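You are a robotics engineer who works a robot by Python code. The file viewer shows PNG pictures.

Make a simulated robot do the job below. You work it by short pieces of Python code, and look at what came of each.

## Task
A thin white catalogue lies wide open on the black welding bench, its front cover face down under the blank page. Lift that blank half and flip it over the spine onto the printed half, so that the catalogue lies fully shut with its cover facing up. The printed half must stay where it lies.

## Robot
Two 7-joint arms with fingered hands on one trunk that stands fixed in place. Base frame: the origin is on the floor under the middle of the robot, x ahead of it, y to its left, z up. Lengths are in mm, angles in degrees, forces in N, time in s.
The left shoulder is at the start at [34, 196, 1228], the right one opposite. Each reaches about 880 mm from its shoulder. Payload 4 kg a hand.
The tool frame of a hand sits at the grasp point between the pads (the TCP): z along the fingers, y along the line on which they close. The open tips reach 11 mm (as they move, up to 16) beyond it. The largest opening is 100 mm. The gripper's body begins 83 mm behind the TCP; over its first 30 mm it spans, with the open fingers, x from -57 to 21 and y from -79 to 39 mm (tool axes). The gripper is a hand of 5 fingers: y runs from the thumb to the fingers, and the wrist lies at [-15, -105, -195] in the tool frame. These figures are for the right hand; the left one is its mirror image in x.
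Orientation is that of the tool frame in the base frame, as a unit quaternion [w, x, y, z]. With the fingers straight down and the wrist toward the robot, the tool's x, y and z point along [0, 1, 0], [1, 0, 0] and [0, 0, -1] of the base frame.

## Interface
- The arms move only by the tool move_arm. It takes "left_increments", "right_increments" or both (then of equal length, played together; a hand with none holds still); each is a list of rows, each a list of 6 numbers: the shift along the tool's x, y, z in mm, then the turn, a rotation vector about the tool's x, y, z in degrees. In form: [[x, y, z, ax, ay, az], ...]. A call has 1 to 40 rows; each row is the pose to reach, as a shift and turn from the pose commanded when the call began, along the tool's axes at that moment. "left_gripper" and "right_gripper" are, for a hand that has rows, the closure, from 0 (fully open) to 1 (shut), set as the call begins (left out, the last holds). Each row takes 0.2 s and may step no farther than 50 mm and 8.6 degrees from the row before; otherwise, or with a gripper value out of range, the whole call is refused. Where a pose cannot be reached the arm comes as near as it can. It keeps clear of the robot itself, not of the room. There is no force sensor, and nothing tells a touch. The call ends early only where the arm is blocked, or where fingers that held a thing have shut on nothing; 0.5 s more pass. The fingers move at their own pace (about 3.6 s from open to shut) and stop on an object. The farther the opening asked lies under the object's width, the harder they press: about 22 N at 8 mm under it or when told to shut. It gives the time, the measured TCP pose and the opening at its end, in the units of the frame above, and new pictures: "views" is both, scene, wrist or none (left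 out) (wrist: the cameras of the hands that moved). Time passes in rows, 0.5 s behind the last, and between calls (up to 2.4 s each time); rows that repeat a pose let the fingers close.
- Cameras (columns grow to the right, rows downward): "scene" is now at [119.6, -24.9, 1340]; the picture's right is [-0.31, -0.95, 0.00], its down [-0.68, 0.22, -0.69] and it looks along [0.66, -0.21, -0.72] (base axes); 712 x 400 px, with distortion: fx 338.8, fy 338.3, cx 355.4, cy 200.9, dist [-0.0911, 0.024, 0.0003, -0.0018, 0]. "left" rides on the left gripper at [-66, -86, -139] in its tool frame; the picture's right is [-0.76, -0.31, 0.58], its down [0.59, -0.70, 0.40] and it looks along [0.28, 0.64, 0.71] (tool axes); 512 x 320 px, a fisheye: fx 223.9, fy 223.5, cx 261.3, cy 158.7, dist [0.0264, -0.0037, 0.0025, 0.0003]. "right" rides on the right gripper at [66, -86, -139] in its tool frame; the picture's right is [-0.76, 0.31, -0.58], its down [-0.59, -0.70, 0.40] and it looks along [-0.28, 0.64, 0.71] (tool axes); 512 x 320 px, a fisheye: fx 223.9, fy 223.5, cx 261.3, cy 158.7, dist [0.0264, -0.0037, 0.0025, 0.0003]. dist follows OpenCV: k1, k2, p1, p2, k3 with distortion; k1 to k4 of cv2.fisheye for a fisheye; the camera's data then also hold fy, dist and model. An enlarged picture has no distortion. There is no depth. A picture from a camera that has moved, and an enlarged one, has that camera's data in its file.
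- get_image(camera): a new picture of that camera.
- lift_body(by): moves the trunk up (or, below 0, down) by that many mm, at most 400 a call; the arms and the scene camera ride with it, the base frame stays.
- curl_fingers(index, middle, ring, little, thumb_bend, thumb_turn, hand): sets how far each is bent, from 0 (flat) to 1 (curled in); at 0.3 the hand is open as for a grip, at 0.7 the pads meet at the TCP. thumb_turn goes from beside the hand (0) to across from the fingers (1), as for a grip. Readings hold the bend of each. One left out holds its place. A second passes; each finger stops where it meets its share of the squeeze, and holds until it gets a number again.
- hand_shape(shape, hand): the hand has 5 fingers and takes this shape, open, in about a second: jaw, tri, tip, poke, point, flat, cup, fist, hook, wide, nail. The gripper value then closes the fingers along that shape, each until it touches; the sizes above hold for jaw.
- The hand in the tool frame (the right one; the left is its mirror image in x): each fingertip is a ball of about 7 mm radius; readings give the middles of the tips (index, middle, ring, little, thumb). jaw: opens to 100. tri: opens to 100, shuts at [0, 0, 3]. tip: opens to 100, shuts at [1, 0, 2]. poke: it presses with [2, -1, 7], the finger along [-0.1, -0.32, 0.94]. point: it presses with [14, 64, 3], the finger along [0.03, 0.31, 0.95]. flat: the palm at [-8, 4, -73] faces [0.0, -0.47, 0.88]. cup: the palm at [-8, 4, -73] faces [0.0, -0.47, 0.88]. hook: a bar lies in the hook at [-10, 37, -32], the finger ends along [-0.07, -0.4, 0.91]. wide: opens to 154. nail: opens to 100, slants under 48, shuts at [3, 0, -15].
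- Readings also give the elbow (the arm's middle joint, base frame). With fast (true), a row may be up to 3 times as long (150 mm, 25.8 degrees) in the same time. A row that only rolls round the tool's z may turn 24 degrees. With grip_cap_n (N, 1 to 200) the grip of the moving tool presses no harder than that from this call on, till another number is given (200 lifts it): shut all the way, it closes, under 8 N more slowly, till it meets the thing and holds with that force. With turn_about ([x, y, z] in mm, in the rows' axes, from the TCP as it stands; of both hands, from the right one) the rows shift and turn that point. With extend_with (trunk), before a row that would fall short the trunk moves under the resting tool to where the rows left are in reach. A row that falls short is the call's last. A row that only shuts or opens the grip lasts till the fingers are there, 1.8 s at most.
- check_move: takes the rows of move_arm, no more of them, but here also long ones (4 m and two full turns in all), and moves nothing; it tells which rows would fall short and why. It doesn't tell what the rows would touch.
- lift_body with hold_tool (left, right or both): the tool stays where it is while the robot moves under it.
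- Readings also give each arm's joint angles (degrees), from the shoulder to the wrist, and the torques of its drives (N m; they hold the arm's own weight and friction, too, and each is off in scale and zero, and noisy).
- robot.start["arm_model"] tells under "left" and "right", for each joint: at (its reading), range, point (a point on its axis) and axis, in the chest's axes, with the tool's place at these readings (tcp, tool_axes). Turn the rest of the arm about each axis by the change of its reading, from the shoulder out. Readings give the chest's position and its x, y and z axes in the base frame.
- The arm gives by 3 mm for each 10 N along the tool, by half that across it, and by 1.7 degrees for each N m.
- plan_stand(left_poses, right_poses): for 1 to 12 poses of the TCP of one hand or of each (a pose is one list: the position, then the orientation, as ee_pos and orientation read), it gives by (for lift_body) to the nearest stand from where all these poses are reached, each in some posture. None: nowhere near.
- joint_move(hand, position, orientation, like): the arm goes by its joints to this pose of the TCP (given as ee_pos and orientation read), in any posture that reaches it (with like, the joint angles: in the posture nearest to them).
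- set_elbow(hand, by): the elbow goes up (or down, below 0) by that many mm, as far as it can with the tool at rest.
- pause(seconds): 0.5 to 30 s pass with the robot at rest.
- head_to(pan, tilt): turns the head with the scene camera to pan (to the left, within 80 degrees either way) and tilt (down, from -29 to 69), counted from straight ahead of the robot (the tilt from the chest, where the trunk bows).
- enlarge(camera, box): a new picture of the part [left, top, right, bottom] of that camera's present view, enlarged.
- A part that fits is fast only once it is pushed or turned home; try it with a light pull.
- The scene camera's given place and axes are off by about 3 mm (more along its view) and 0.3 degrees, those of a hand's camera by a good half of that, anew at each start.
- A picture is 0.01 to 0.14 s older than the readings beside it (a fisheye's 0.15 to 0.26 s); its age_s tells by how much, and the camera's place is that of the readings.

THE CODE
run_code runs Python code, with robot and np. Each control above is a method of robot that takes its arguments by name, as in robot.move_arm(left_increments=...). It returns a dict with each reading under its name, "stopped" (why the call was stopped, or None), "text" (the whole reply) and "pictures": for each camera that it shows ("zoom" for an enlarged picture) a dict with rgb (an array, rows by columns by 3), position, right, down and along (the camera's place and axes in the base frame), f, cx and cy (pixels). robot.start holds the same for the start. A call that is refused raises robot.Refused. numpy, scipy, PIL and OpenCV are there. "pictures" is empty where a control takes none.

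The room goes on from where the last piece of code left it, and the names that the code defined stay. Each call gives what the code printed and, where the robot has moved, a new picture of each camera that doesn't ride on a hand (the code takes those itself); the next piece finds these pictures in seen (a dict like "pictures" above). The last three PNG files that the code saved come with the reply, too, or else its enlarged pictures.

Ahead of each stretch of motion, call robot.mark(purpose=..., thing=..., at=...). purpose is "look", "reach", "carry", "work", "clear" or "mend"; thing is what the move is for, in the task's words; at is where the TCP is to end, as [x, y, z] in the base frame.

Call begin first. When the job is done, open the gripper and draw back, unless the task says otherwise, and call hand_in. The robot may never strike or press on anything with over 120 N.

Request:
begin()

```text
The code runs in /workdir/runs/start0.
time_s: 0.0
left_ee_pos: [469.3, 189.8, 1281.1]
left_orientation: [0.001, 0.707, 0.707, 0.001]
left_gripper_width: 100.0
left_shape: jaw
left_bend: [0.3, 0.3, 0.3, 0.3, 0.3, 0.98]
left_fingertips: [[-6.4, 54.9, -0.6], [11.2, 57.1, 3.8], [27.6, 58.3, 0.2], [43.1, 53.4, -21.2], [-0.4, -57.8, 3.0]]
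left_joint angles: [95.2, 45.5, -45.3, 113.3, 74.1, -115.2, 54.8]
left_joint torques: [10.16, 0.02, 7.83, -0.42, -0.97, 0.52, 0.03]
left_elbow: [288.1, 426.4, 1257.7]
right_ee_pos: [559.3, -253.2, 1225.9]
right_orientation: [0.0, 0.708, 0.707, 0.0]
right_gripper_width: 99.8
right_shape: jaw
right_bend: [0.3, 0.3, 0.3, 0.3, 0.3, 0.98]
right_fingertips: [[7.1, 54.5, -0.3], [-11.5, 57.3, 4.9], [-28.2, 56.6, 0.2], [-42.7, 52.4, -21.0], [-0.4, -58.1, 2.9]]
right_joint angles: [76.8, 40.7, -30.2, 101.1, 54.2, -111.8, 32.6]
right_joint torques: [19.01, 5.17, 7.48, 1.93, -0.22, 0.65, 0.11]
right_elbow: [303.1, -406.7, 1178.4]
trunk travel left (down, up): [-425.0, 321.0]
chest position: [15.2, -0.2, 1227.8]
chest axes: [[0.9989, -0.0002, -0.0465], [0.0002, 1.0, 0.0], [0.0465, 0.0, 0.9989]]
head pan, tilt: [-17.9, 46.0]
at 0 s; pictures: scene
```

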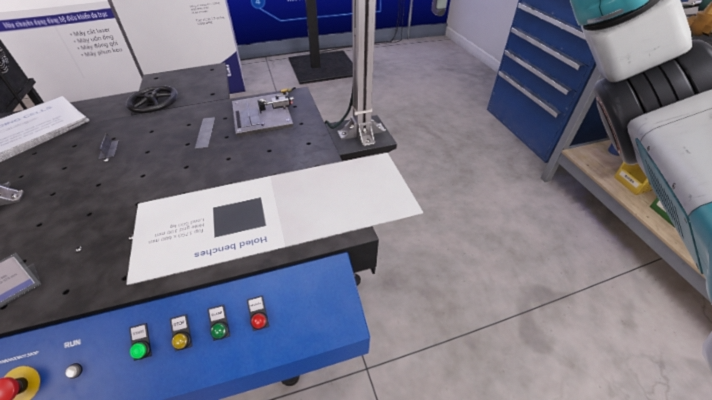

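```python
import json
print({k:v for k,v in robot.start.items() if k not in('pictures','text')})
r=robot.get_image(camera='scene')
p=r['pictures']['scene']
print({k:v for k,v in p.items() if k!='rgb'})
from PIL import Image
Image.fromarray(p['rgb']).resize((1424,800),Image.LANCZOS).save('s0.png')
S0=p
z=robot.enlarge(camera='scene',box=[250,130,450,290])['pictures']['zoom']
print({k:v for k,v in z.items() if k!='rgb'}, z['rgb'].shape)
Image.fromarray(z['rgb']).save('z0.png');Z0=z
z=robot.enlarge(camera='scene',box=[110,150,310,310])['pictures']['zoom']
Image.fromarray(z['rgb']).save('z1.png');Z1=z
```

```text
{'stopped': None, 'time_s': 0.0, 'left_ee_pos': [469.3, 189.8, 1281.1], 'left_orientation': [0.001, 0.707, 0.707, 0.001], 'left_gripper_width': 100.0, 'left_shape': 'jaw', 'left_bend': [0.3, 0.3, 0.3, 0.3, 0.3, 0.98], 'left_fingertips': [[-6.4, 54.9, -0.6], [11.2, 57.1, 3.8], [27.6, 58.3, 0.2], [43.1, 53.4, -21.2], [-0.4, -57.8, 3.0]], 'left_joint angles': [95.2, 45.5, -45.3, 113.3, 74.1, -115.2, 54.8], 'left_joint torques': [10.16, 0.02, 7.83, -0.42, -0.97, 0.52, 0.03], 'left_elbow': [288.1, 426.4, 1257.7], 'right_ee_pos': [559.3, -253.2, 1225.9], 'right_orientation': [0.0, 0.708, 0.707, 0.0], 'right_gripper_width': 99.8, 'right_shape': 'jaw', 'right_bend': [0.3, 0.3, 0.3, 0.3, 0.3, 0.98], 'right_fingertips': [[7.1, 54.5, -0.3], [-11.5, 57.3, 4.9], [-28.2, 56.6, 0.2], [-42.7, 52.4, -21.0], [-0.4, -58.1, 2.9]], 'right_joint angles': [76.8, 40.7, -30.2, 101.1, 54.2, -111.8, 32.6], 'right_joint torques': [19.01, 5.17, 7.48, 1.93, -0.22, 0.65, 0.11], 'right_elbow': [303.1, -406.7, 1178.4], 'trunk travel left (down, up)': [-425.0, 321.0], 'chest position': [15.2, -0.2, 1227.8], 'chest axes': [[0.9989, -0.0002, -0.0465], [0.0002, 1.0, 0.0], [0.0465, 0.0, 0.9989]], 'head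 pan, tilt': [-17.9, 46.0], 'arm_model': {'left': {'at': [95.18, 45.53, -45.33, 113.27, 74.06, -115.17, 54.81], 'range': [[-66.0, 170.0], [-23.0, 147.0], [-147.0, 147.0], [2.0, 144.0], [-164.0, 164.0], [-115.0, 115.0], [-172.0, 172.0]], 'point': [[19.5, 125.2, 0.3], [19.5, 196.2, 0.3], [91.3, 269.7, 6.8], [272.3, 425.9, 44.8], [310.3, 364.9, 122.5], [338.3, 205.6, 264.7], [373.5, 205.6, 222.4]], 'axis': [[0.0, -1.0, 0.0], [-0.0908, 0.0, 0.9959], [-0.6977, -0.7136, -0.0636], [0.5641, -0.4925, -0.6627], [-0.1301, 0.7396, -0.6603], [-0.6291, -0.5763, -0.5216], [-0.6383, 0.0001, 0.7698]], 'slides': [False, False, False, False, False, False, False], 'tcp': [452.5, 190.6, 74.9], 'tool_axes': [[0.0, 1.0, -0.0001], [0.9989, 0.0, 0.0465], [0.0465, -0.0001, -0.9989]]}, 'right': {'at': [76.76, 40.71, -30.22, 101.15, 54.23, -111.83, 32.61], 'range': [[-66.0, 170.0], [-23.0, 147.0], [-147.0, 147.0], [2.0, 144.0], [-164.0, 164.0], [-115.0, 115.0], [-172.0, 172.0]], 'point': [[19.5, -125.2, 0.3], [19.5, -196.2, 0.3], [95.4, -263.3, -17.6], [288.4, -408.4, -35.9], [350.5, -374.9, 43.1], [429.1, -267.1, 212.2], [464.2, -267.1, 169.9]], 'axis': [[0.0, -1.0, 0.0], [-0.2285, 0.0, -0.9735], [0.7379, -0.6523, -0.1732], [-0.4336, -0.6549, 0.6189], [0.3647, 0.5005, 0.7852], [0.4151, -0.8422, 0.344], [0.6381, 0.0, -0.7699]], 'slides': [False, False, False, False, False, False, False], 'tcp': [543.2, -252.1, 22.3], 'tool_axes': [[-0.0002, 1.0, -0.0001], [0.9989, 0.0002, 0.0463], [0.0463, -0.0001, -0.9989]]}}}
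{'position': array([ 119.6,  -24.9, 1340. ]), 'right': array([-3.081e-01, -9.513e-01,  1.000e-04]), 'down': array([-0.6847,  0.2217, -0.6943]), 'along': array([ 0.6605, -0.214 , -0.7197]), 'f': 338.8, 'cx': 355.4, 'cy': 200.9, 'fy': 338.3, 'dist': array([-0.0911,  0.024 ,  0.0003, -0.0018,  0.    ]), 'model': 'radial', 'age_s': 0.108}
{'position': array([ 119.6,  -24.9, 1340. ]), 'right': array([-3.081e-01, -9.513e-01,  1.000e-04]), 'down': array([-0.6847,  0.2217, -0.6943]), 'along': array([ 0.6605, -0.214 , -0.7197]), 'f': 829.5, 'cx': 369.1, 'cy': 176.1, 'age_s': 0.108} (398, 712, 3)
at 0 s; pictures: s0.png, z0.png, z1.png
```

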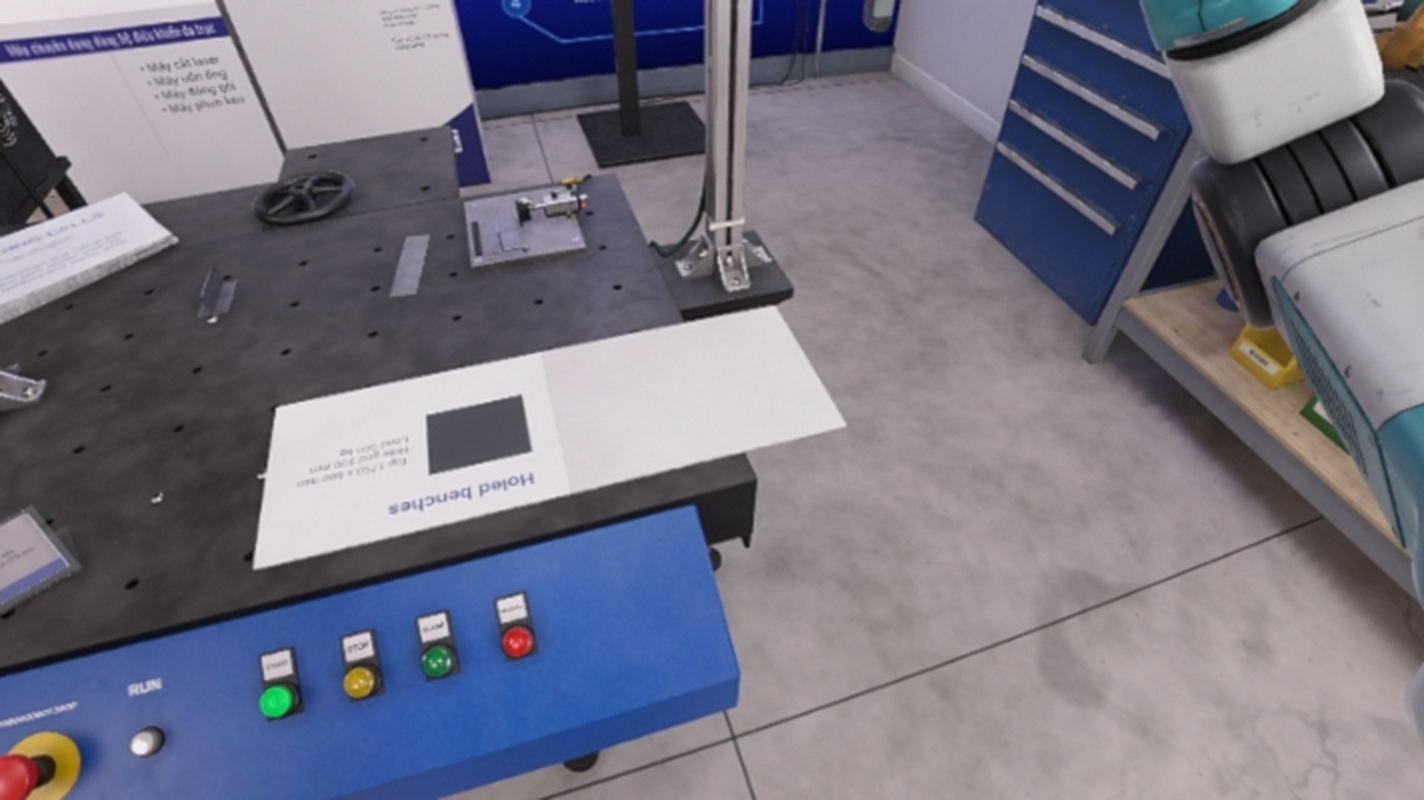

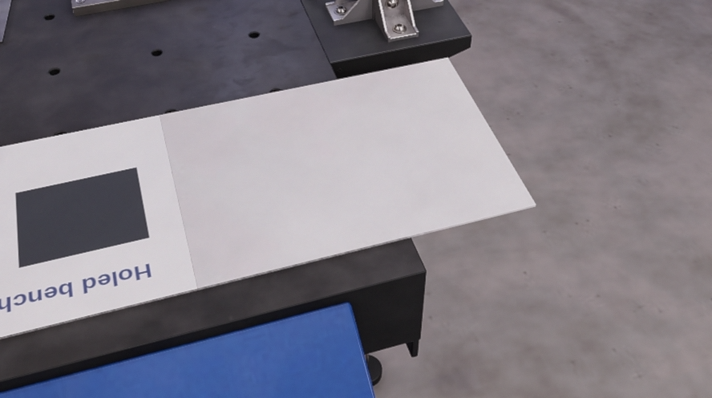

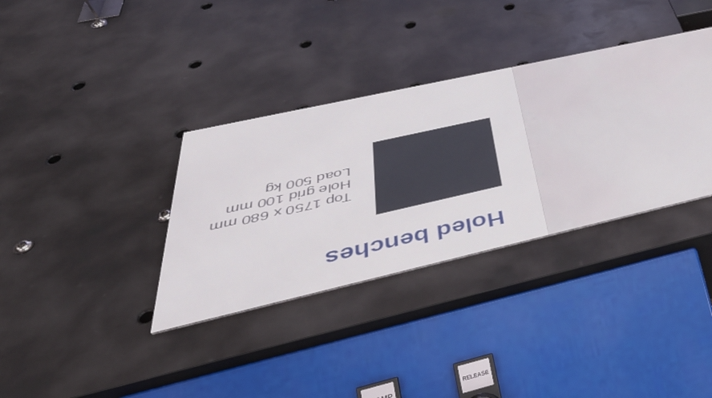

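```python
for c in('left','right'):
    p=robot.get_image(camera=c)['pictures'][c]
    globals()['H0'+c]=p
    print({k:v for k,v in p.items() if k!='rgb'})
    Image.fromarray(p['rgb']).resize((1536,960),Image.LANCZOS).save(c+'0.png')
```

```text
{'position': array([ 385. ,  124.8, 1421.9]), 'right': array([-0.3065, -0.7567, -0.5775]), 'down': array([-0.703 ,  0.589 , -0.3986]), 'along': array([ 0.6418,  0.2838, -0.7125]), 'f': 223.9, 'cx': 261.3, 'cy': 158.7, 'fy': 223.5, 'dist': array([ 0.0264, -0.0037,  0.0025,  0.0003]), 'model': 'fisheye', 'age_s': 0.183}
{'position': array([ 472.4, -186. , 1364.7]), 'right': array([ 0.3079, -0.7563,  0.5773]), 'down': array([-0.7034, -0.5896, -0.3971]), 'along': array([ 0.6407, -0.2837, -0.7134]), 'f': 223.9, 'cx': 261.3, 'cy': 158.7, 'fy': 223.5, 'dist': array([ 0.0264, -0.0037,  0.0025,  0.0003]), 'model': 'fisheye', 'age_s': 0.179}
at 0 s; pictures: left0.png, right0.png
```

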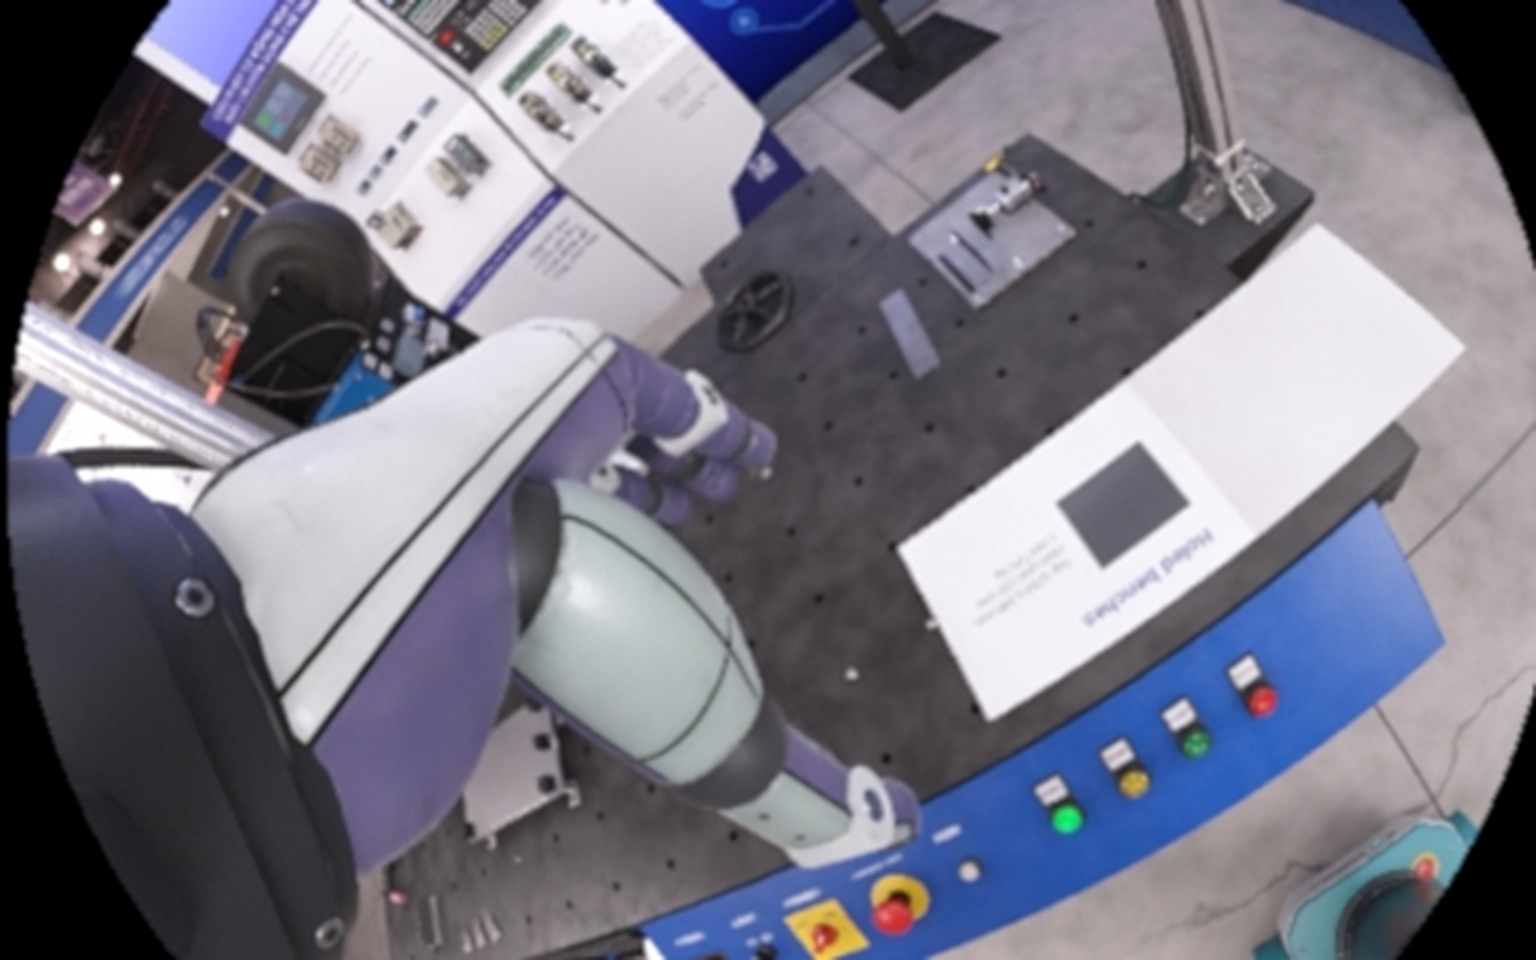

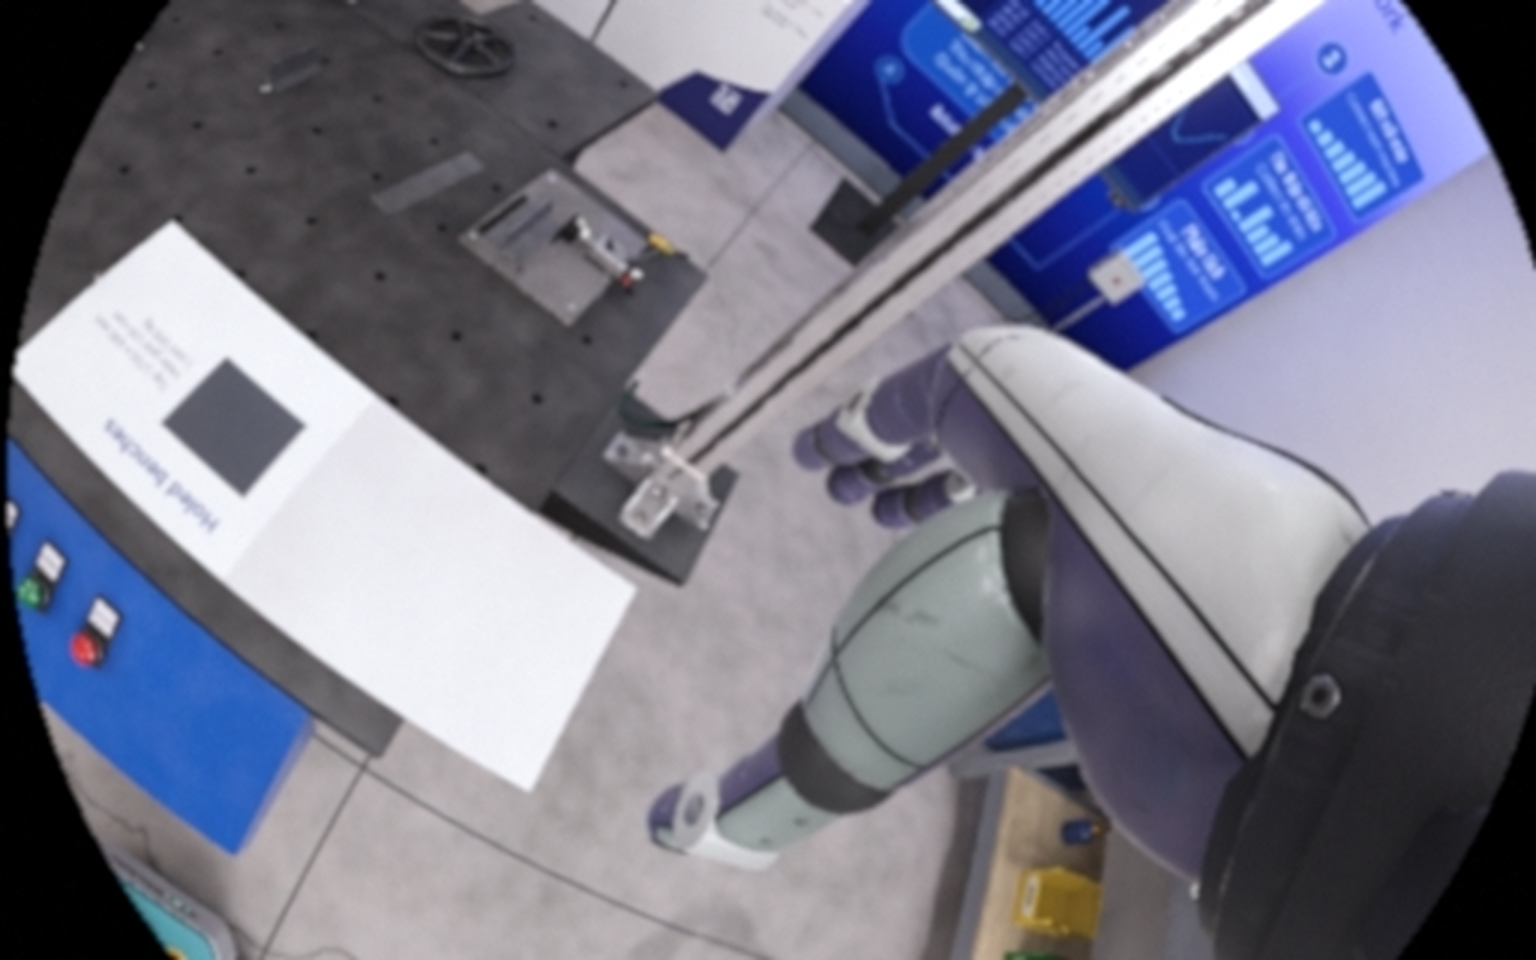

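```python
import cv2
def ray(p,u,v):
    K=np.array([[p['f'],0,p['cx']],[0,p.get('fy',p['f']),p['cy']],[0,0,1]])
    pt=np.array([[[u,v]]],float)
    m=p.get('model')
    if m=='fisheye': q=cv2.fisheye.undistortPoints(pt,K,np.array(p['dist']))[0,0]
    elif m=='radial': q=cv2.undistortPoints(pt,K,np.array(p['dist']))[0,0]
    else: q=[(u-p['cx'])/p['f'],(v-p['cy'])/p['f']]
    d=q[0]*p['right']+q[1]*p['down']+p['along']
    return np.array(p['position'],float),d/np.linalg.norm(d)
def proj(p,X):
    X=np.atleast_2d(X)-p['position']
    c=np.stack([X@p['right'],X@p['down'],X@p['along']],1)
    K=np.array([[p['f'],0,p['cx']],[0,p.get('fy',p['f']),p['cy']],[0,0,1]])
    m=p.get('model')
    if m=='fisheye': return cv2.fisheye.projectPoints(c[None],np.zeros(3),np.zeros(3),K,np.array(p['dist']))[0][0]
    d=np.array(p['dist']) if m=='radial' else np.zeros(5)
    return cv2.projectPoints(c,np.zeros(3),np.zeros(3),K,d)[0][:,0]
def tri(rs):
    A=np.zeros((3,3));b=np.zeros(3)
    for o,d in rs:
        M=np.eye(3)-np.outer(d,d);A+=M;b+=M@o
    X=np.linalg.solve(A,b)
    return X,[round(float(np.linalg.norm(np.cross(X-o,d))),1) for o,d in rs]
def onz(r,z):
    o,d=r;return o+d*(z-o[2])/d[2]
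def sc(u,v,k): return ((u+.5)/k-.5,(v+.5)/k-.5)
np.set_printoptions(precision=1,suppress=True)
pts={'FR':((776,307),(1319,224),(637,591)),
'NR':((846,425),(1466,347),(530,793)),
'FS':((542,352),(1128,380),(371,399)),
'NS':((570,492),(1255,535),(226,579)),
'FL':((276,407),(896,548),(174,220)),
'NL':((253,569),(990,721),None),
'benchNR':((756,479),(1419,446),(381,757)),
'plateNR':((793,289),(1314,194),(683,584)),
'blueFR':((696,505),(1374,500),(311,712)),
'blueNR':((738,676),(1445,641),(236,855)),
'red':((517,641),(1263,701),(86,650)),
'sq1':((521,395),(1140,440),(305,426)),
'sq2':((531,451),(1191,502),(245,497)),
'sq3':((427,415),(1057,502),(227,357)),
'sq4':((429,474),(1104,569),(162,423)),
}
for k,(a,b,c) in pts.items():
    rs=[ray(S0,*sc(*a,2)),ray(H0left,*sc(*b,3))]
    if c: rs.append(ray(H0right,*sc(*c,3)))
    print(k,*tri(rs))
```

```text
FR [ 750.  -318.3  804.1] [3.0, 4.0, 1.8]
NR [ 538.7 -316.1  801.2] [3.3, 3.0, 2.2]
FS [741.6 -18.8 816.4] [2.2, 4.9, 2.9]
NS [542.3 -17.7 798.5] [2.6, 2.3, 2.5]
FL [754.2 283.6 805.3] [0.5, 3.2, 3.3]
NL [540.4 281.4 802. ] [1.0, 1.0]
benchNR [ 502.3 -198.5  798.6] [2.9, 3.7, 2.9]
plateNR [ 790.3 -359.   794.4] [2.2, 3.7, 2.1]
blueFR [ 499.3 -133.6  784.1] [1.7, 1.1, 1.1]
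blueNR [ 354.6 -132.2  699.6] [4.5, 3.4, 2.2]
red [420.9  57.7 759.7] [3.0, 1.4, 3.2]
sq1 [684.9  12.3 808.5] [2.2, 3.8, 2.3]
sq2 [603.8  11.9 803.4] [2.7, 3.2, 2.2]
sq3 [686.5 115.4 807.2] [1.5, 3.2, 2.5]
sq4 [602.5 115.4 804.8] [2.3, 2.0, 2.3]
at 0 s; pictures: none, as the robot has not moved
```

```python
def zoom(cam,p,X,w=40):
    u,v=proj(p,np.array(X,float))[0]
    H,W=p['rgb'].shape[:2]
    h=w*H/W
    l=int(np.clip(u-w,0,W-2*w));t=int(np.clip(v-h,0,H-2*h))
    return robot.enlarge(camera=cam,box=[l,t,int(l+2*w),int(t+2*h)])['pictures']['zoom']
def sheet(zs,name,cols=2):
    ims=[z['rgb'] for z in zs]
    h=max(i.shape[0] for i in ims);w=max(i.shape[1] for i in ims)
    rows=(len(ims)+cols-1)//cols
    S=np.zeros((rows*h,cols*w,3),np.uint8)
    for k,i in enumerate(ims): S[k//cols*h:k//cols*h+i.shape[0],k%cols*w:k%cols*w+i.shape[1]]=i
    Image.fromarray(S).save(name);print(name,h,w)
Xs=[[539,-316,802],[541,-18,802],[750,-318,803],[540,281,802]]
ZS=[zoom('scene',S0,X,40) for X in Xs];sheet(ZS,'a.png')
ZL=[zoom('left',H0left,X,40) for X in Xs];sheet(ZL,'b.png')
ZR=[zoom('right',H0right,X,40) for X in Xs[:3]+[[754,283,803]]];sheet(ZR,'c.png')
```

```text
a.png 398 712
b.png 512 512
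c.png 512 512
at 0 s; pictures: a.png, b.png, c.png
```

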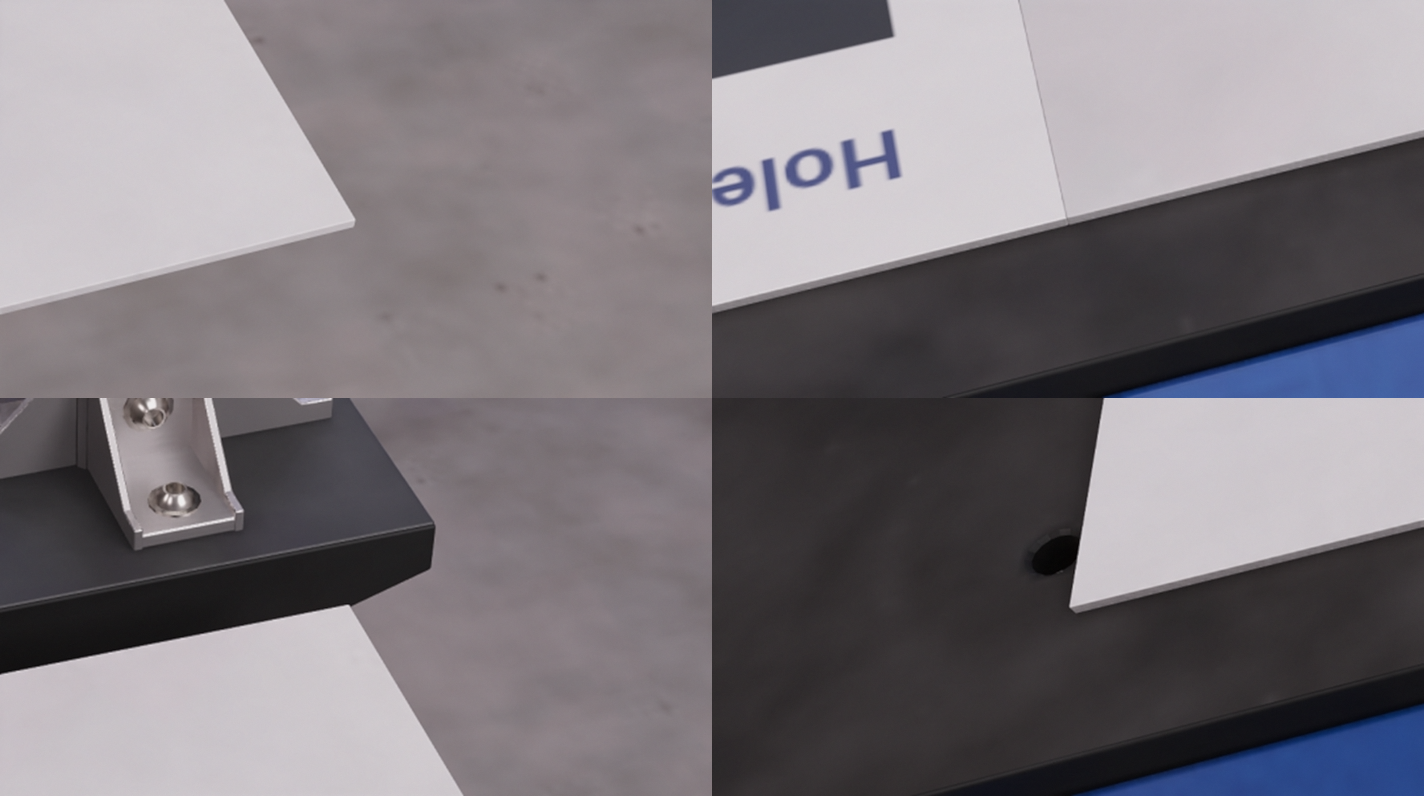

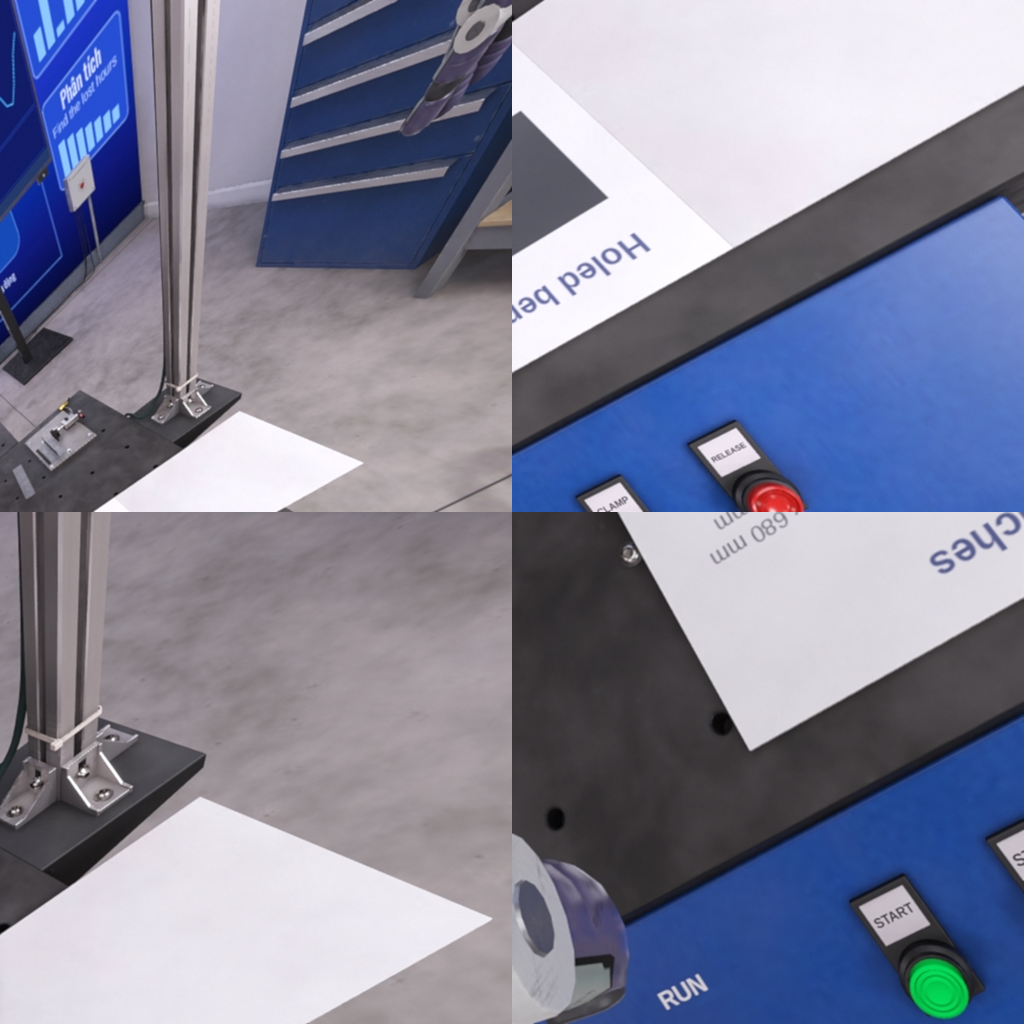

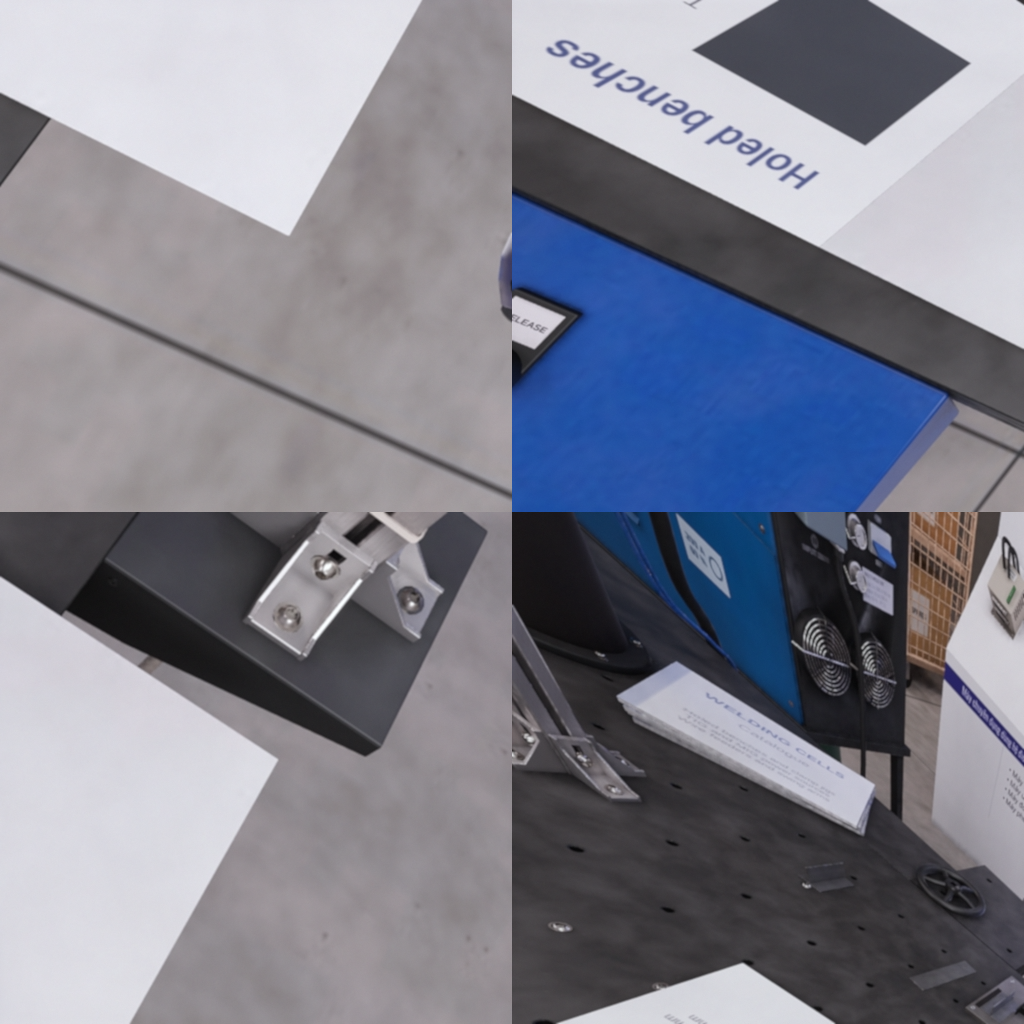

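```python
R_={
'NR':[ray(ZS[0],355,220),ray(ZL[2],492,918-512),ray(ZR[0],289,236)],
'NS':[ray(ZS[1],1067-712,218),ray(ZL[1],734-512,247),ray(ZR[1],820-512,245)],
'FR':[ray(ZS[2],349,605-398),ray(ZL[2],201,797-512),ray(ZR[2],278,759-512)],
'NL':[ray(ZS[3],1070-712,606-398),ray(ZL[3],750-512,751-512)],
'sq2':[ray(ZS[1],894-712,37),ray(ZL[1],608-512,197),ray(ZR[1],865-512,145)],
'plate':[ray(ZS[2],435,524-398),ray(ZL[2],206,755-512),ray(ZR[2],381,745-512)],
}
for k,rs in R_.items():
    print(k,*tri(rs),[onz(r,803) for r in rs])
print('NR bottom',onz(ray(ZS[0],354,227),803),onz(ray(ZS[0],354,227),800))
print('bench edge',onz(ray(ZR[0],50,119),800),onz(ray(ZR[0],0,186),800),onz(ray(ZR[2],64,612-512),800))
print('FL',onz(ray(ZR[3],744-512,963-512),803))
print('screw',onz(ray(ZL[3],630-512,555-512),803))
print('post',tri([ray(S0,*sc(727,225,2)),ray(H0left,*sc(1220,160,3)),ray(H0right,*sc(680,460,3))]))
```

```text
NR [ 539.1 -317.3  799.1] [2.7, 2.4, 2.2] [array([ 535. , -312.1,  803. ]), array([ 540.2, -316.5,  803. ]), array([ 536.9, -317.7,  803. ])]
NS [539.  -18.3 800.6] [1.8, 1.8, 1.5] [array([536.7, -16.5, 803. ]), array([540. , -18.8, 803. ]), array([537.6, -20. , 803. ])]
FR [ 750.8 -317.8  804.4] [2.6, 2.4, 1.2] [array([ 750.5, -315.6,  803. ]), array([ 753.6, -321.4,  803. ]), array([ 750.5, -318.8,  803. ])]
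NL [539.7 281.  802. ] [0.7, 0.7] [array([538.6, 281. , 803. ]), array([539.7, 280.1, 803. ])]
sq2 [602.1  11.5 802.5] [1.7, 2.4, 2.1] [array([601.1,  13.1, 803. ]), array([604.3,  10.6, 803. ]), array([600.1,  10.2, 803. ])]
plate [ 793.2 -363.5  792.8] [2.4, 2.1, 0.8] [array([ 778.9, -354.5,  803. ]), array([ 788.2, -358.1,  803. ]), array([ 787., -361.,  803.])]
NR bottom [ 533.  -310.9  803. ] [ 535.3 -312.5  800. ]
bench edge [ 536.5 -201.6  800. ] [ 508.1 -201.7  800. ] [ 754.3 -201.5  800. ]
FL [750.5 281.8 803. ]
screw [658.8 287.1 803. ]
post (array([ 863.6, -283.2,  860.1]), [4.8, 3.6, 3.2])
at 0 s; pictures: none, as the robot has not moved
```

```python
from scipy.spatial.transform import Rotation as Rot, Slerp
from scipy.optimize import least_squares
AM=robot.start['arm_model']
CH=np.array(robot.start['chest position']);CA=np.array(robot.start['chest axes']).T
def fk(q,hand='right'):
    m=AM[hand];R=np.eye(3);t=np.zeros(3);P=[]
    for i in range(7):
        p=np.array(m['point'][i]);a=np.array(m['axis'][i]);a=a/np.linalg.norm(a)
        P.append(CH+CA@(R@p+t))
        Ri=Rot.from_rotvec(a*np.radians(q[i]-m['at'][i])).as_matrix()
        t=t+R@(p-Ri@p);R=R@Ri
    return CH+CA@(R@np.array(m['tcp'])+t),CA@R@np.array(m['tool_axes']).T,np.array(P)
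def ik(p,R,q0,hand='right'):
    lo,hi=np.array(AM[hand]['range']).T
    def f(q):
        a,b,_=fk(q,hand)
        return np.r_[a-p,300*Rot.from_matrix(b@R.T).as_rotvec(),0.03*(q-q0),0.006*(q-(lo+hi)/2)]
    s=least_squares(f,np.clip(q0,lo+.5,hi-.5),bounds=(lo,hi))
    return s.x,np.linalg.norm(s.fun[:6])
def Rq(q): return Rot.from_quat([q[1],q[2],q[3],q[0]]).as_matrix()
def qR(R): x=Rot.from_matrix(R).as_quat();return [float(x[3]),float(x[0]),float(x[1]),float(x[2])]
def rx(a):return Rot.from_euler('x',a,degrees=True).as_matrix()
def ry(a):return Rot.from_euler('y',a,degrees=True).as_matrix()
def rz(a):return Rot.from_euler('z',a,degrees=True).as_matrix()
YS,ZSP=-18.0,802.0
def er(t):t=np.radians(t);return np.array([0,-np.cos(t),np.sin(t)])
def nn(t):t=np.radians(t);return np.array([0,np.sin(t),np.cos(t)])
def ori(t,yaw,tilt):
    # yaw about plate normal (+: fingers toward the spine); tilt about tool x (+: fingers toward -n)
    return np.stack([-er(t),nn(t),[1,0,0]],1)@ry(yaw)@rx(tilt)
q=np.array(robot.start['right_joint angles'])
print(fk(q)[:2])
p0=np.array(robot.start['right_ee_pos']);R0=Rq(robot.start['right_orientation'])
def pose(t,r=250,x=562):
    yaw=np.interp(t,[0,60,110,175],[5,15,5,-15]);tilt=np.interp(t,[0,90,175],[15,-10,-25])
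    return np.array([x,YS,ZSP])+r*er(t)-1.5*nn(t),ori(t,yaw,tilt)
p1,R1=pose(0);p1=p1-[60,0,0]
sl=Slerp([0,1],Rot.from_matrix([R0,R1]))
for s in np.linspace(0,1,11):
    q,e=ik(p0+(p1-p0)*s,sl(s).as_matrix(),q);print(round(s,1),q,round(e,1),fk(q)[2][3],fk(q)[2][5])
for t in range(0,176,5):
    p,R=pose(t);q,e=ik(p,R,q)
    if t%15==0 or t==175: print(t,q,round(e,1),fk(q)[2][3],fk(q)[2][5],np.round(R[:,2]*100))
```

```text
(array([ 559. , -252.5, 1225.3]), array([[ 0.,  1.,  0.],
       [ 1., -0.,  0.],
       [ 0.,  0., -1.]]))
0.0 [  76.8   40.6  -30.   100.9   54.  -112.    32.4] 0.0 [ 302.1 -408.  1178.8] [ 454.1 -268.  1420.9]
0.1 [  65.2   45.7  -26.6  112.2   50.5 -102.8   35.2] 0.0 [ 268.5 -432.5 1136.5] [ 424.  -271.5 1362.9]
0.2 [ 52.2  50.5 -23.2 121.3  44.6 -91.5  37.9] 0.0 [ 225.7 -453.7 1101. ] [ 396.1 -275.  1301.8]
0.3 [ 37.4  54.3 -19.6 127.7  35.5 -78.4  41.2] 0.0 [ 177.1 -469.1 1072.2] [ 370.8 -278.5 1238. ]
0.4 [ 21.5  54.9 -15.3 131.   22.7 -64.9  44.7] 0.0 [ 128.  -472.7 1043.9] [ 348.5 -282.1 1171.8]
0.5 [  6.5  50.3 -10.6 130.6   7.9 -51.1  46.4] 0.0 [  79.4 -457.  1006.4] [ 329.4 -285.6 1103.6]
0.6 [ -4.6  40.8  -6.1 126.5  -5.6 -35.2  45.7] 0.0 [  31.5 -418.2  963.6] [ 313.8 -289.1 1033.9]
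0.7 [-11.   28.1  -1.2 119.1 -14.9 -16.3  42.1] 0.0 [  -7.5 -357.6  925.7] [ 301.8 -292.5  963.2]
0.8 [-12.9  16.3   4.  108.6 -17.7   4.4  35.3] 0.0 [ -24.5 -294.9  902.5] [ 293.6 -295.7  891.8]
0.9 [-11.4   9.3   7.7  95.1 -15.9  24.8  27.9] 0.0 [ -18.  -256.2  892.1] [ 289.2 -298.8  820.4]
1.0 [ -6.9   6.7   9.4  78.1 -13.   45.   21.8] 0.0 [   7.9 -241.2  886.7] [ 288.6 -301.7  749.4]
0 [  3.1   7.6   7.5  68.  -12.5  44.9  20.7] 0.0 [  67.5 -245.6  887.9] [ 348.6 -301.7  749.4] [ 96.   8. -26.]
15 [ -0.1  14.3   3.3  82.  -15.2  38.1  16. ] 0.0 [  49.  -282.7  894. ] [ 354.5 -318.1  811.8] [ 97.   8. -21.]
30 [ -0.9  23.1  -2.4  94.6 -18.4  29.2  13.2] 0.0 [  45.1 -330.   909.9] [ 361.9 -319.9  880.1] [ 98.   9. -19.]
45 [  2.4  34.7 -11.4 105.4 -21.3  17.8  12.4] 0.0 [  63.1 -386.9  941.6] [ 370.6 -305.   950.3] [ 98.  12. -18.]
60 [ 15.4  48.6 -28.8 113.9 -21.7   3.7  13.4] 0.0 [ 113.1 -444.1 1001. ] [ 380.6 -272.3 1017.9] [ 97.  15. -21.]
75 [ 37.8  53.7 -53.5 118.9 -17.7 -10.    5.3] 0.0 [ 177.5 -458.6 1055.5] [ 385.8 -218.  1061.8] [ 97.  15. -17.]
90 [ 60.6  49.7 -76.  119.9  -4.7 -21.2 -10.7] 0.0 [ 245.6 -439.  1103.5] [ 392.7 -156.9 1094. ] [ 97.  17. -15.]
105 [ 73.9  39.3 -88.6 117.4   7.2 -32.3 -25.4] 0.0 [ 304.5 -390.3 1136.4] [ 397.3  -86.7 1112.7] [ 97.  19. -16.]
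120 [ 81.   27.2 -96.3 111.   16.2 -39.7 -37.7] 0.0 [ 346.3 -326.5 1159.4] [ 402.3  -16.5 1113.3] [ 96.  21. -16.]
135 [  85.    15.  -102.9  101.4   25.7  -43.6  -49.9] 0.0 [ 369.8 -256.6 1175.1] [ 408.3   50.  1098.5] [ 95.  25. -19.]
150 [  85.9    3.1 -108.6   89.    37.3  -45.7  -64.7] 0.0 [ 375.3 -186.3 1177.2] [ 415.7  111.1 1071.1] [ 93.  28. -25.]
165 [  82.2   -7.7 -111.8   73.4   49.   -49.2  -84.2] 0.0 [ 363.2 -122.5 1154.9] [ 424.2  164.8 1032.2] [ 90.  29. -33.]
175 [  76.6  -14.4 -112.    60.3   54.2  -53.3  -99.4] 0.0 [ 344.2  -83.6 1126.5] [ 430.3  195.7 1000.6] [ 88.  27. -40.]
at 0 s; pictures: none, as the robot has not moved
```

```python
CMD=[p0.copy(),R0.copy()]
def rows_of(poses,base=None):
    p,R=base or CMD
    return [[float(v) for v in np.r_[R.T@(a-p),np.degrees(Rot.from_matrix(R.T@b).as_rotvec())]] for a,b in poses]
def steps(poses):
    ps=[CMD]+list(poses)
    return (max(np.linalg.norm(b[0]-a[0]) for a,b in zip(ps,ps[1:])),max(np.degrees(Rot.from_matrix(a[1].T@b[1]).magnitude()) for a,b in zip(ps,ps[1:])))
def show(r):
    print('stopped',r['stopped'],'t',r['time_s'])
    for k in('ee_pos','gripper_width','bend','fingertips','joint angles','elbow'):print(k,r['right_'+k])
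    P=np.array(r['right_ee_pos']);R=Rq(r['right_orientation'])
    print('err',P-CMD[0],np.degrees(Rot.from_matrix(R@CMD[1].T).as_rotvec()))
    print('tips world\n',P+np.array(r['right_fingertips'])@R.T);print('chest',r['chest position'])
def go(poses,**kw):
    global LAST
    r=robot.move_arm(right_increments=rows_of(poses),**kw)
    CMD[:]=[poses[-1][0].copy(),poses[-1][1].copy()];LAST=r;show(r);return r
RG=242
def pose(t,r=RG,x=562):
    yaw=np.interp(t,[0,60,110,170],[5,10,3,-10]);tilt=np.interp(t,[0,90,170],[15,-5,-22])
    return np.array([x,YS,ZSP])+r*er(t)-1.5*nn(t),ori(t,yaw,tilt)
pg,Rg=pose(0);pre=pg+[-58,0,2]
def ease(n): s=np.arange(1,n+1)/n;return s*s*(3-2*s)
sl=Slerp([0,1],Rot.from_matrix([R0,Rg]))
def bez(P,s): return (1-s)**3*P[0]+3*s*(1-s)**2*P[1]+3*s*s*(1-s)*P[2]+s**3*P[3]
B=[p0,p0+[-35,0,-150],pre+[-30,0,70],pre]
APP=[(bez(B,s),sl(s).as_matrix()) for s in ease(17)]
print(steps(APP));print(np.array([a for a,b in APP]))
c=robot.check_move(right_increments=rows_of(APP+[pose(t) for t in range(0,176,10)]+[pose(176)]))
print(c['text'])
```

```text
(np.float64(43.06814466465634), np.float64(6.622939544857392))
[[ 558.2 -253.2 1221.4]
 [ 555.2 -253.2 1208.5]
 [ 550.4 -253.3 1187.8]
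 [ 544.  -253.6 1160.3]
 [ 536.3 -254.  1126.7]
 [ 527.8 -254.5 1088.6]
 [ 519.1 -255.3 1047.4]
 [ 510.9 -256.2 1005.1]
 [ 504.  -257.   963.7]
 [ 498.8 -257.9  925.1]
 [ 495.7 -258.7  890.8]
 [ 494.8 -259.2  862. ]
 [ 495.9 -259.6  839.2]
 [ 498.2 -259.9  822.4]
 [ 500.9 -260.   811.1]
 [ 503.1 -260.   804.6]
 [ 504.  -260.   802.5]]
right hand would fall short: row 35, 36 (row 35: the arm would meet the robot's body; short by 6.0 mm and 50.0 degrees; another posture of the arm reaches the last pose; with extend_with the robot looks for a place from which the rows are in reach)
right fingertips at the last pose, as now bent (base frame): [[541.0, 218.0, 768.0], [540.0, 236.0, 766.0], [534.0, 252.0, 769.0], [513.0, 263.0, 781.0], [584.0, 225.0, 873.0]]
at 0 s; pictures: scene
```

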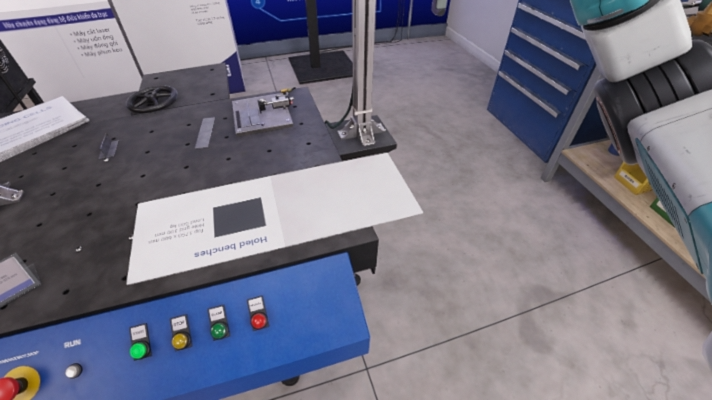

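```python
def mkpose(r,ye,te,x=562):
    def f(t):
        yaw=np.interp(t,[0,60,100,170],[5,10,3,ye]);tilt=np.interp(t,[0,90,170],[15,-5,te])
        return np.array([x,YS,ZSP])+r*er(t)-1.5*nn(t),ori(t,yaw,tilt)
    return f
for r,ye,te in[(242,-25,-22),(242,-35,-22),(242,-25,-40),(230,-15,-22),(230,-25,-22),(230,-25,-40),(230,-35,-35),(242,-10,-40)]:
    f=mkpose(r,ye,te)
    c=robot.check_move(right_increments=rows_of(APP[1::2]+[APP[-1]]+[f(t) for t in list(range(0,150,10))+list(range(150,181,5))]))
    print(r,ye,te,c['text'][:230])
print(c.keys())
```

```text
242 -25 -22 right hand would fall short: row 26, 27, 28, 29, 30, 31 (row 26: the arm would meet the robot's body; short by 2.0 mm and 32.0 degrees; another posture of the arm reaches the last pose; with extend_with the robot looks for a place
242 -35 -22 right hand would fall short: row 25, 26, 27, 28, 29, 30, 31 (row 25: the arm would meet the robot's body; short by 3.0 mm and 24.0 degrees; another posture of the arm reaches the last pose; with extend_with the robot looks for a p
242 -25 -40 right hand would fall short: row 26, 27, 28, 29, 30, 31 (row 26: the arm would meet the robot's body; short by 2.0 mm and 31.0 degrees; another posture of the arm reaches the last pose; with extend_with the robot looks for a place
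230 -15 -22 right hand would fall short: row 28, 29, 30, 31 (row 28: the arm would meet the robot's body; short by 2.0 mm and 41.0 degrees; another posture of the arm reaches the last pose; with extend_with the robot looks for a place from wh
230 -25 -22 right hand would fall short: row 26, 27, 28, 29, 30, 31 (row 26: the arm would meet the robot's body; short by 1.0 mm and 31.0 degrees; another posture of the arm reaches the last pose; with extend_with the robot looks for a place
230 -25 -40 right hand would fall short: row 26, 27, 28, 29, 30, 31 (row 26: the arm would meet the robot's body; short by 1.0 mm and 29.0 degrees; another posture of the arm reaches the last pose; with extend_with the robot looks for a place
230 -35 -35 right hand would fall short: row 25, 26, 27, 28, 29, 30, 31 (row 25: the arm would meet the robot's body; short by 3.0 mm and 22.0 degrees; another posture of the arm reaches the last pose; with extend_with the robot looks for a p
242 -10 -40 right hand would fall short: row 28, 29, 30, 31 (row 28: the arm would meet the robot's body; short by 3.0 mm and 50.0 degrees; the last pose is in reach with the trunk moved by -100.0 mm; with extend_with the robot looks for a pl
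dict_keys(['stopped', 'text', 'right hand would fall short', 'right fingertips at the last pose, as now bent (base frame)', 'pictures'])
at 0 s; pictures: scene
```

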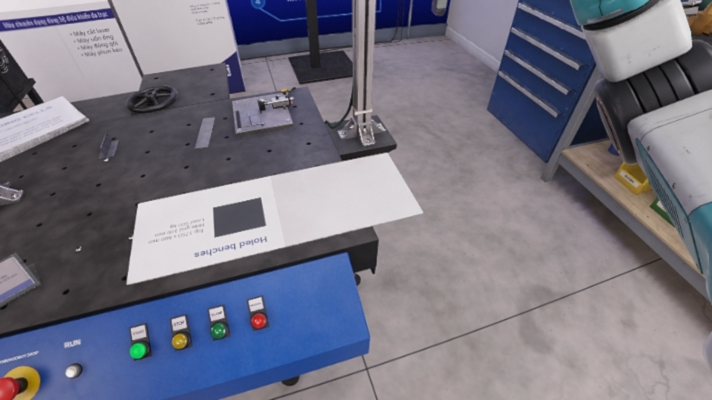

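```python
import re,itertools
TS=list(range(0,150,10))+list(range(150,181,5))
def chk(f,dz=0):
    A=APP[1::2]+[APP[-1]]
    c=robot.check_move(right_increments=rows_of([(a+[0,0,dz*(i+1)/len(A)],b) for i,(a,b) in enumerate(A)]+[(f(t)[0]+[0,0,dz],f(t)[1]) for t in TS]))
    m=re.search(r'\(row (\d+): (.*?)\)',c['text'])
    if not m: return 'OK '+c['text'][:60]
    i=int(m.group(1))-len(A)-1
    return f"{TS[i] if i>=0 else 'app'} {m.group(2)[:135]}"
for r,ye,te in itertools.product([235],[-10,0,10,20],[-10,-25,-40]):
    print(r,ye,te,chk(mkpose(r,ye,te)))
for dz in(50,100,150):
    print('dz',dz,chk(mkpose(242,-10,-22),dz))
print(robot.plan_stand(right_poses=[[float(v) for v in pose(t)[0]]+qR(pose(t)[1]) for t in(0,45,90,135,176)])['text'])
```

```text
235 -10 -10 170 the arm would meet the robot's body; short by 3.0 mm and 49.0 degrees; another posture of the arm reaches the last pose; with extend_wi
235 -10 -25 170 the arm would meet the robot's body; short by 3.0 mm and 48.0 degrees; another posture of the arm reaches the last pose; with extend_wi
235 -10 -40 165 the arm would meet the robot's body; short by 3.0 mm and 48.0 degrees; another posture of the arm reaches the last pose; with extend_wi
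235 0 -10 180 joint 2 at its end (1 is at the shoulder
235 0 -25 180 the arm would meet the robot's body; short by 4.0 mm and 67.0 degrees; another posture of the arm reaches the last pose; with extend_wi
235 0 -40 180 joint 2, 7 at its end (1 is at the shoulder
235 10 -10 180 joint 2 at its end (1 is at the shoulder
235 10 -25 180 joint 2 at its end (1 is at the shoulder
235 10 -40 180 joint 2 at its end (1 is at the shoulder
235 20 -10 170 joint 2 at its end (1 is at the shoulder
235 20 -25 175 joint 2 at its end (1 is at the shoulder
235 20 -40 175 joint 2 at its end (1 is at the shoulder
dz 50 170 the arm would meet the robot's body; short by 3.0 mm and 48.0 degrees; another posture of the arm reaches the last pose; with extend_wi
dz 100 170 the arm would meet the robot's body; short by 3.0 mm and 47.0 degrees; another posture of the arm reaches the last pose; with extend_wi
dz 150 170 the arm would meet the robot's body; short by 3.0 mm and 49.0 degrees; another posture of the arm reaches the last pose; with extend_wi
by: -300.0
at 0 s; pictures: scene
```

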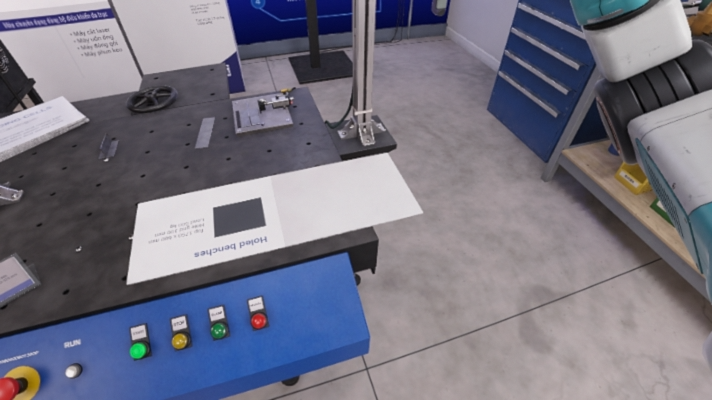

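```python
print(proj(H0left,np.array([[600,-253,1260.]])))
for z in ZL: print({k:v for k,v in z.items() if k!='rgb'})
zs=[]
for box in([482,20,512,50],[452,40,512,100],[472,60,512,100],[492,80,512,100]):
    try:
        z=robot.enlarge(camera='left',box=box)['pictures']['zoom'];zs.append(z);print(z['f'],z['along']*100)
    except Exception as e: print(e)
sheet(zs,'a.png')
```

```text
[[469.3 -46.1]]
{'position': array([ 385. ,  124.8, 1421.9]), 'right': array([-0.3, -0.8, -0.6]), 'down': array([-0.7,  0.6, -0.4]), 'along': array([ 0.6,  0.3, -0.7]), 'f': 250.1, 'cx': -24.4, 'cy': 536.1, 'age_s': 0.183}
{'position': array([ 385. ,  124.8, 1421.9]), 'right': array([-0.3, -0.8, -0.6]), 'down': array([-0.7,  0.6, -0.4]), 'along': array([ 0.6,  0.3, -0.7]), 'f': 827.8, 'cx': -471.5, 'cy': 158.9, 'age_s': 0.183}
{'position': array([ 385. ,  124.8, 1421.9]), 'right': array([-0.3, -0.8, -0.6]), 'down': array([-0.7,  0.6, -0.4]), 'along': array([ 0.6,  0.3, -0.7]), 'f': 589.9, 'cx': -422.3, 'cy': 579.7, 'age_s': 0.183}
{'position': array([ 385. ,  124.8, 1421.9]), 'right': array([-0.3, -0.8, -0.6]), 'down': array([-0.7,  0.6, -0.4]), 'along': array([ 0.6,  0.3, -0.7]), 'f': 1176.7, 'cx': -149.6, 'cy': -223.0, 'age_s': 0.183}
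382.0 [ 64.2  28.4 -71.2]
285.8 [ 64.2  28.4 -71.2]
290.2 [ 64.2  28.4 -71.2]
296.2 [ 64.2  28.4 -71.2]
a.png 512 512
at 0 s; pictures: a.png
```

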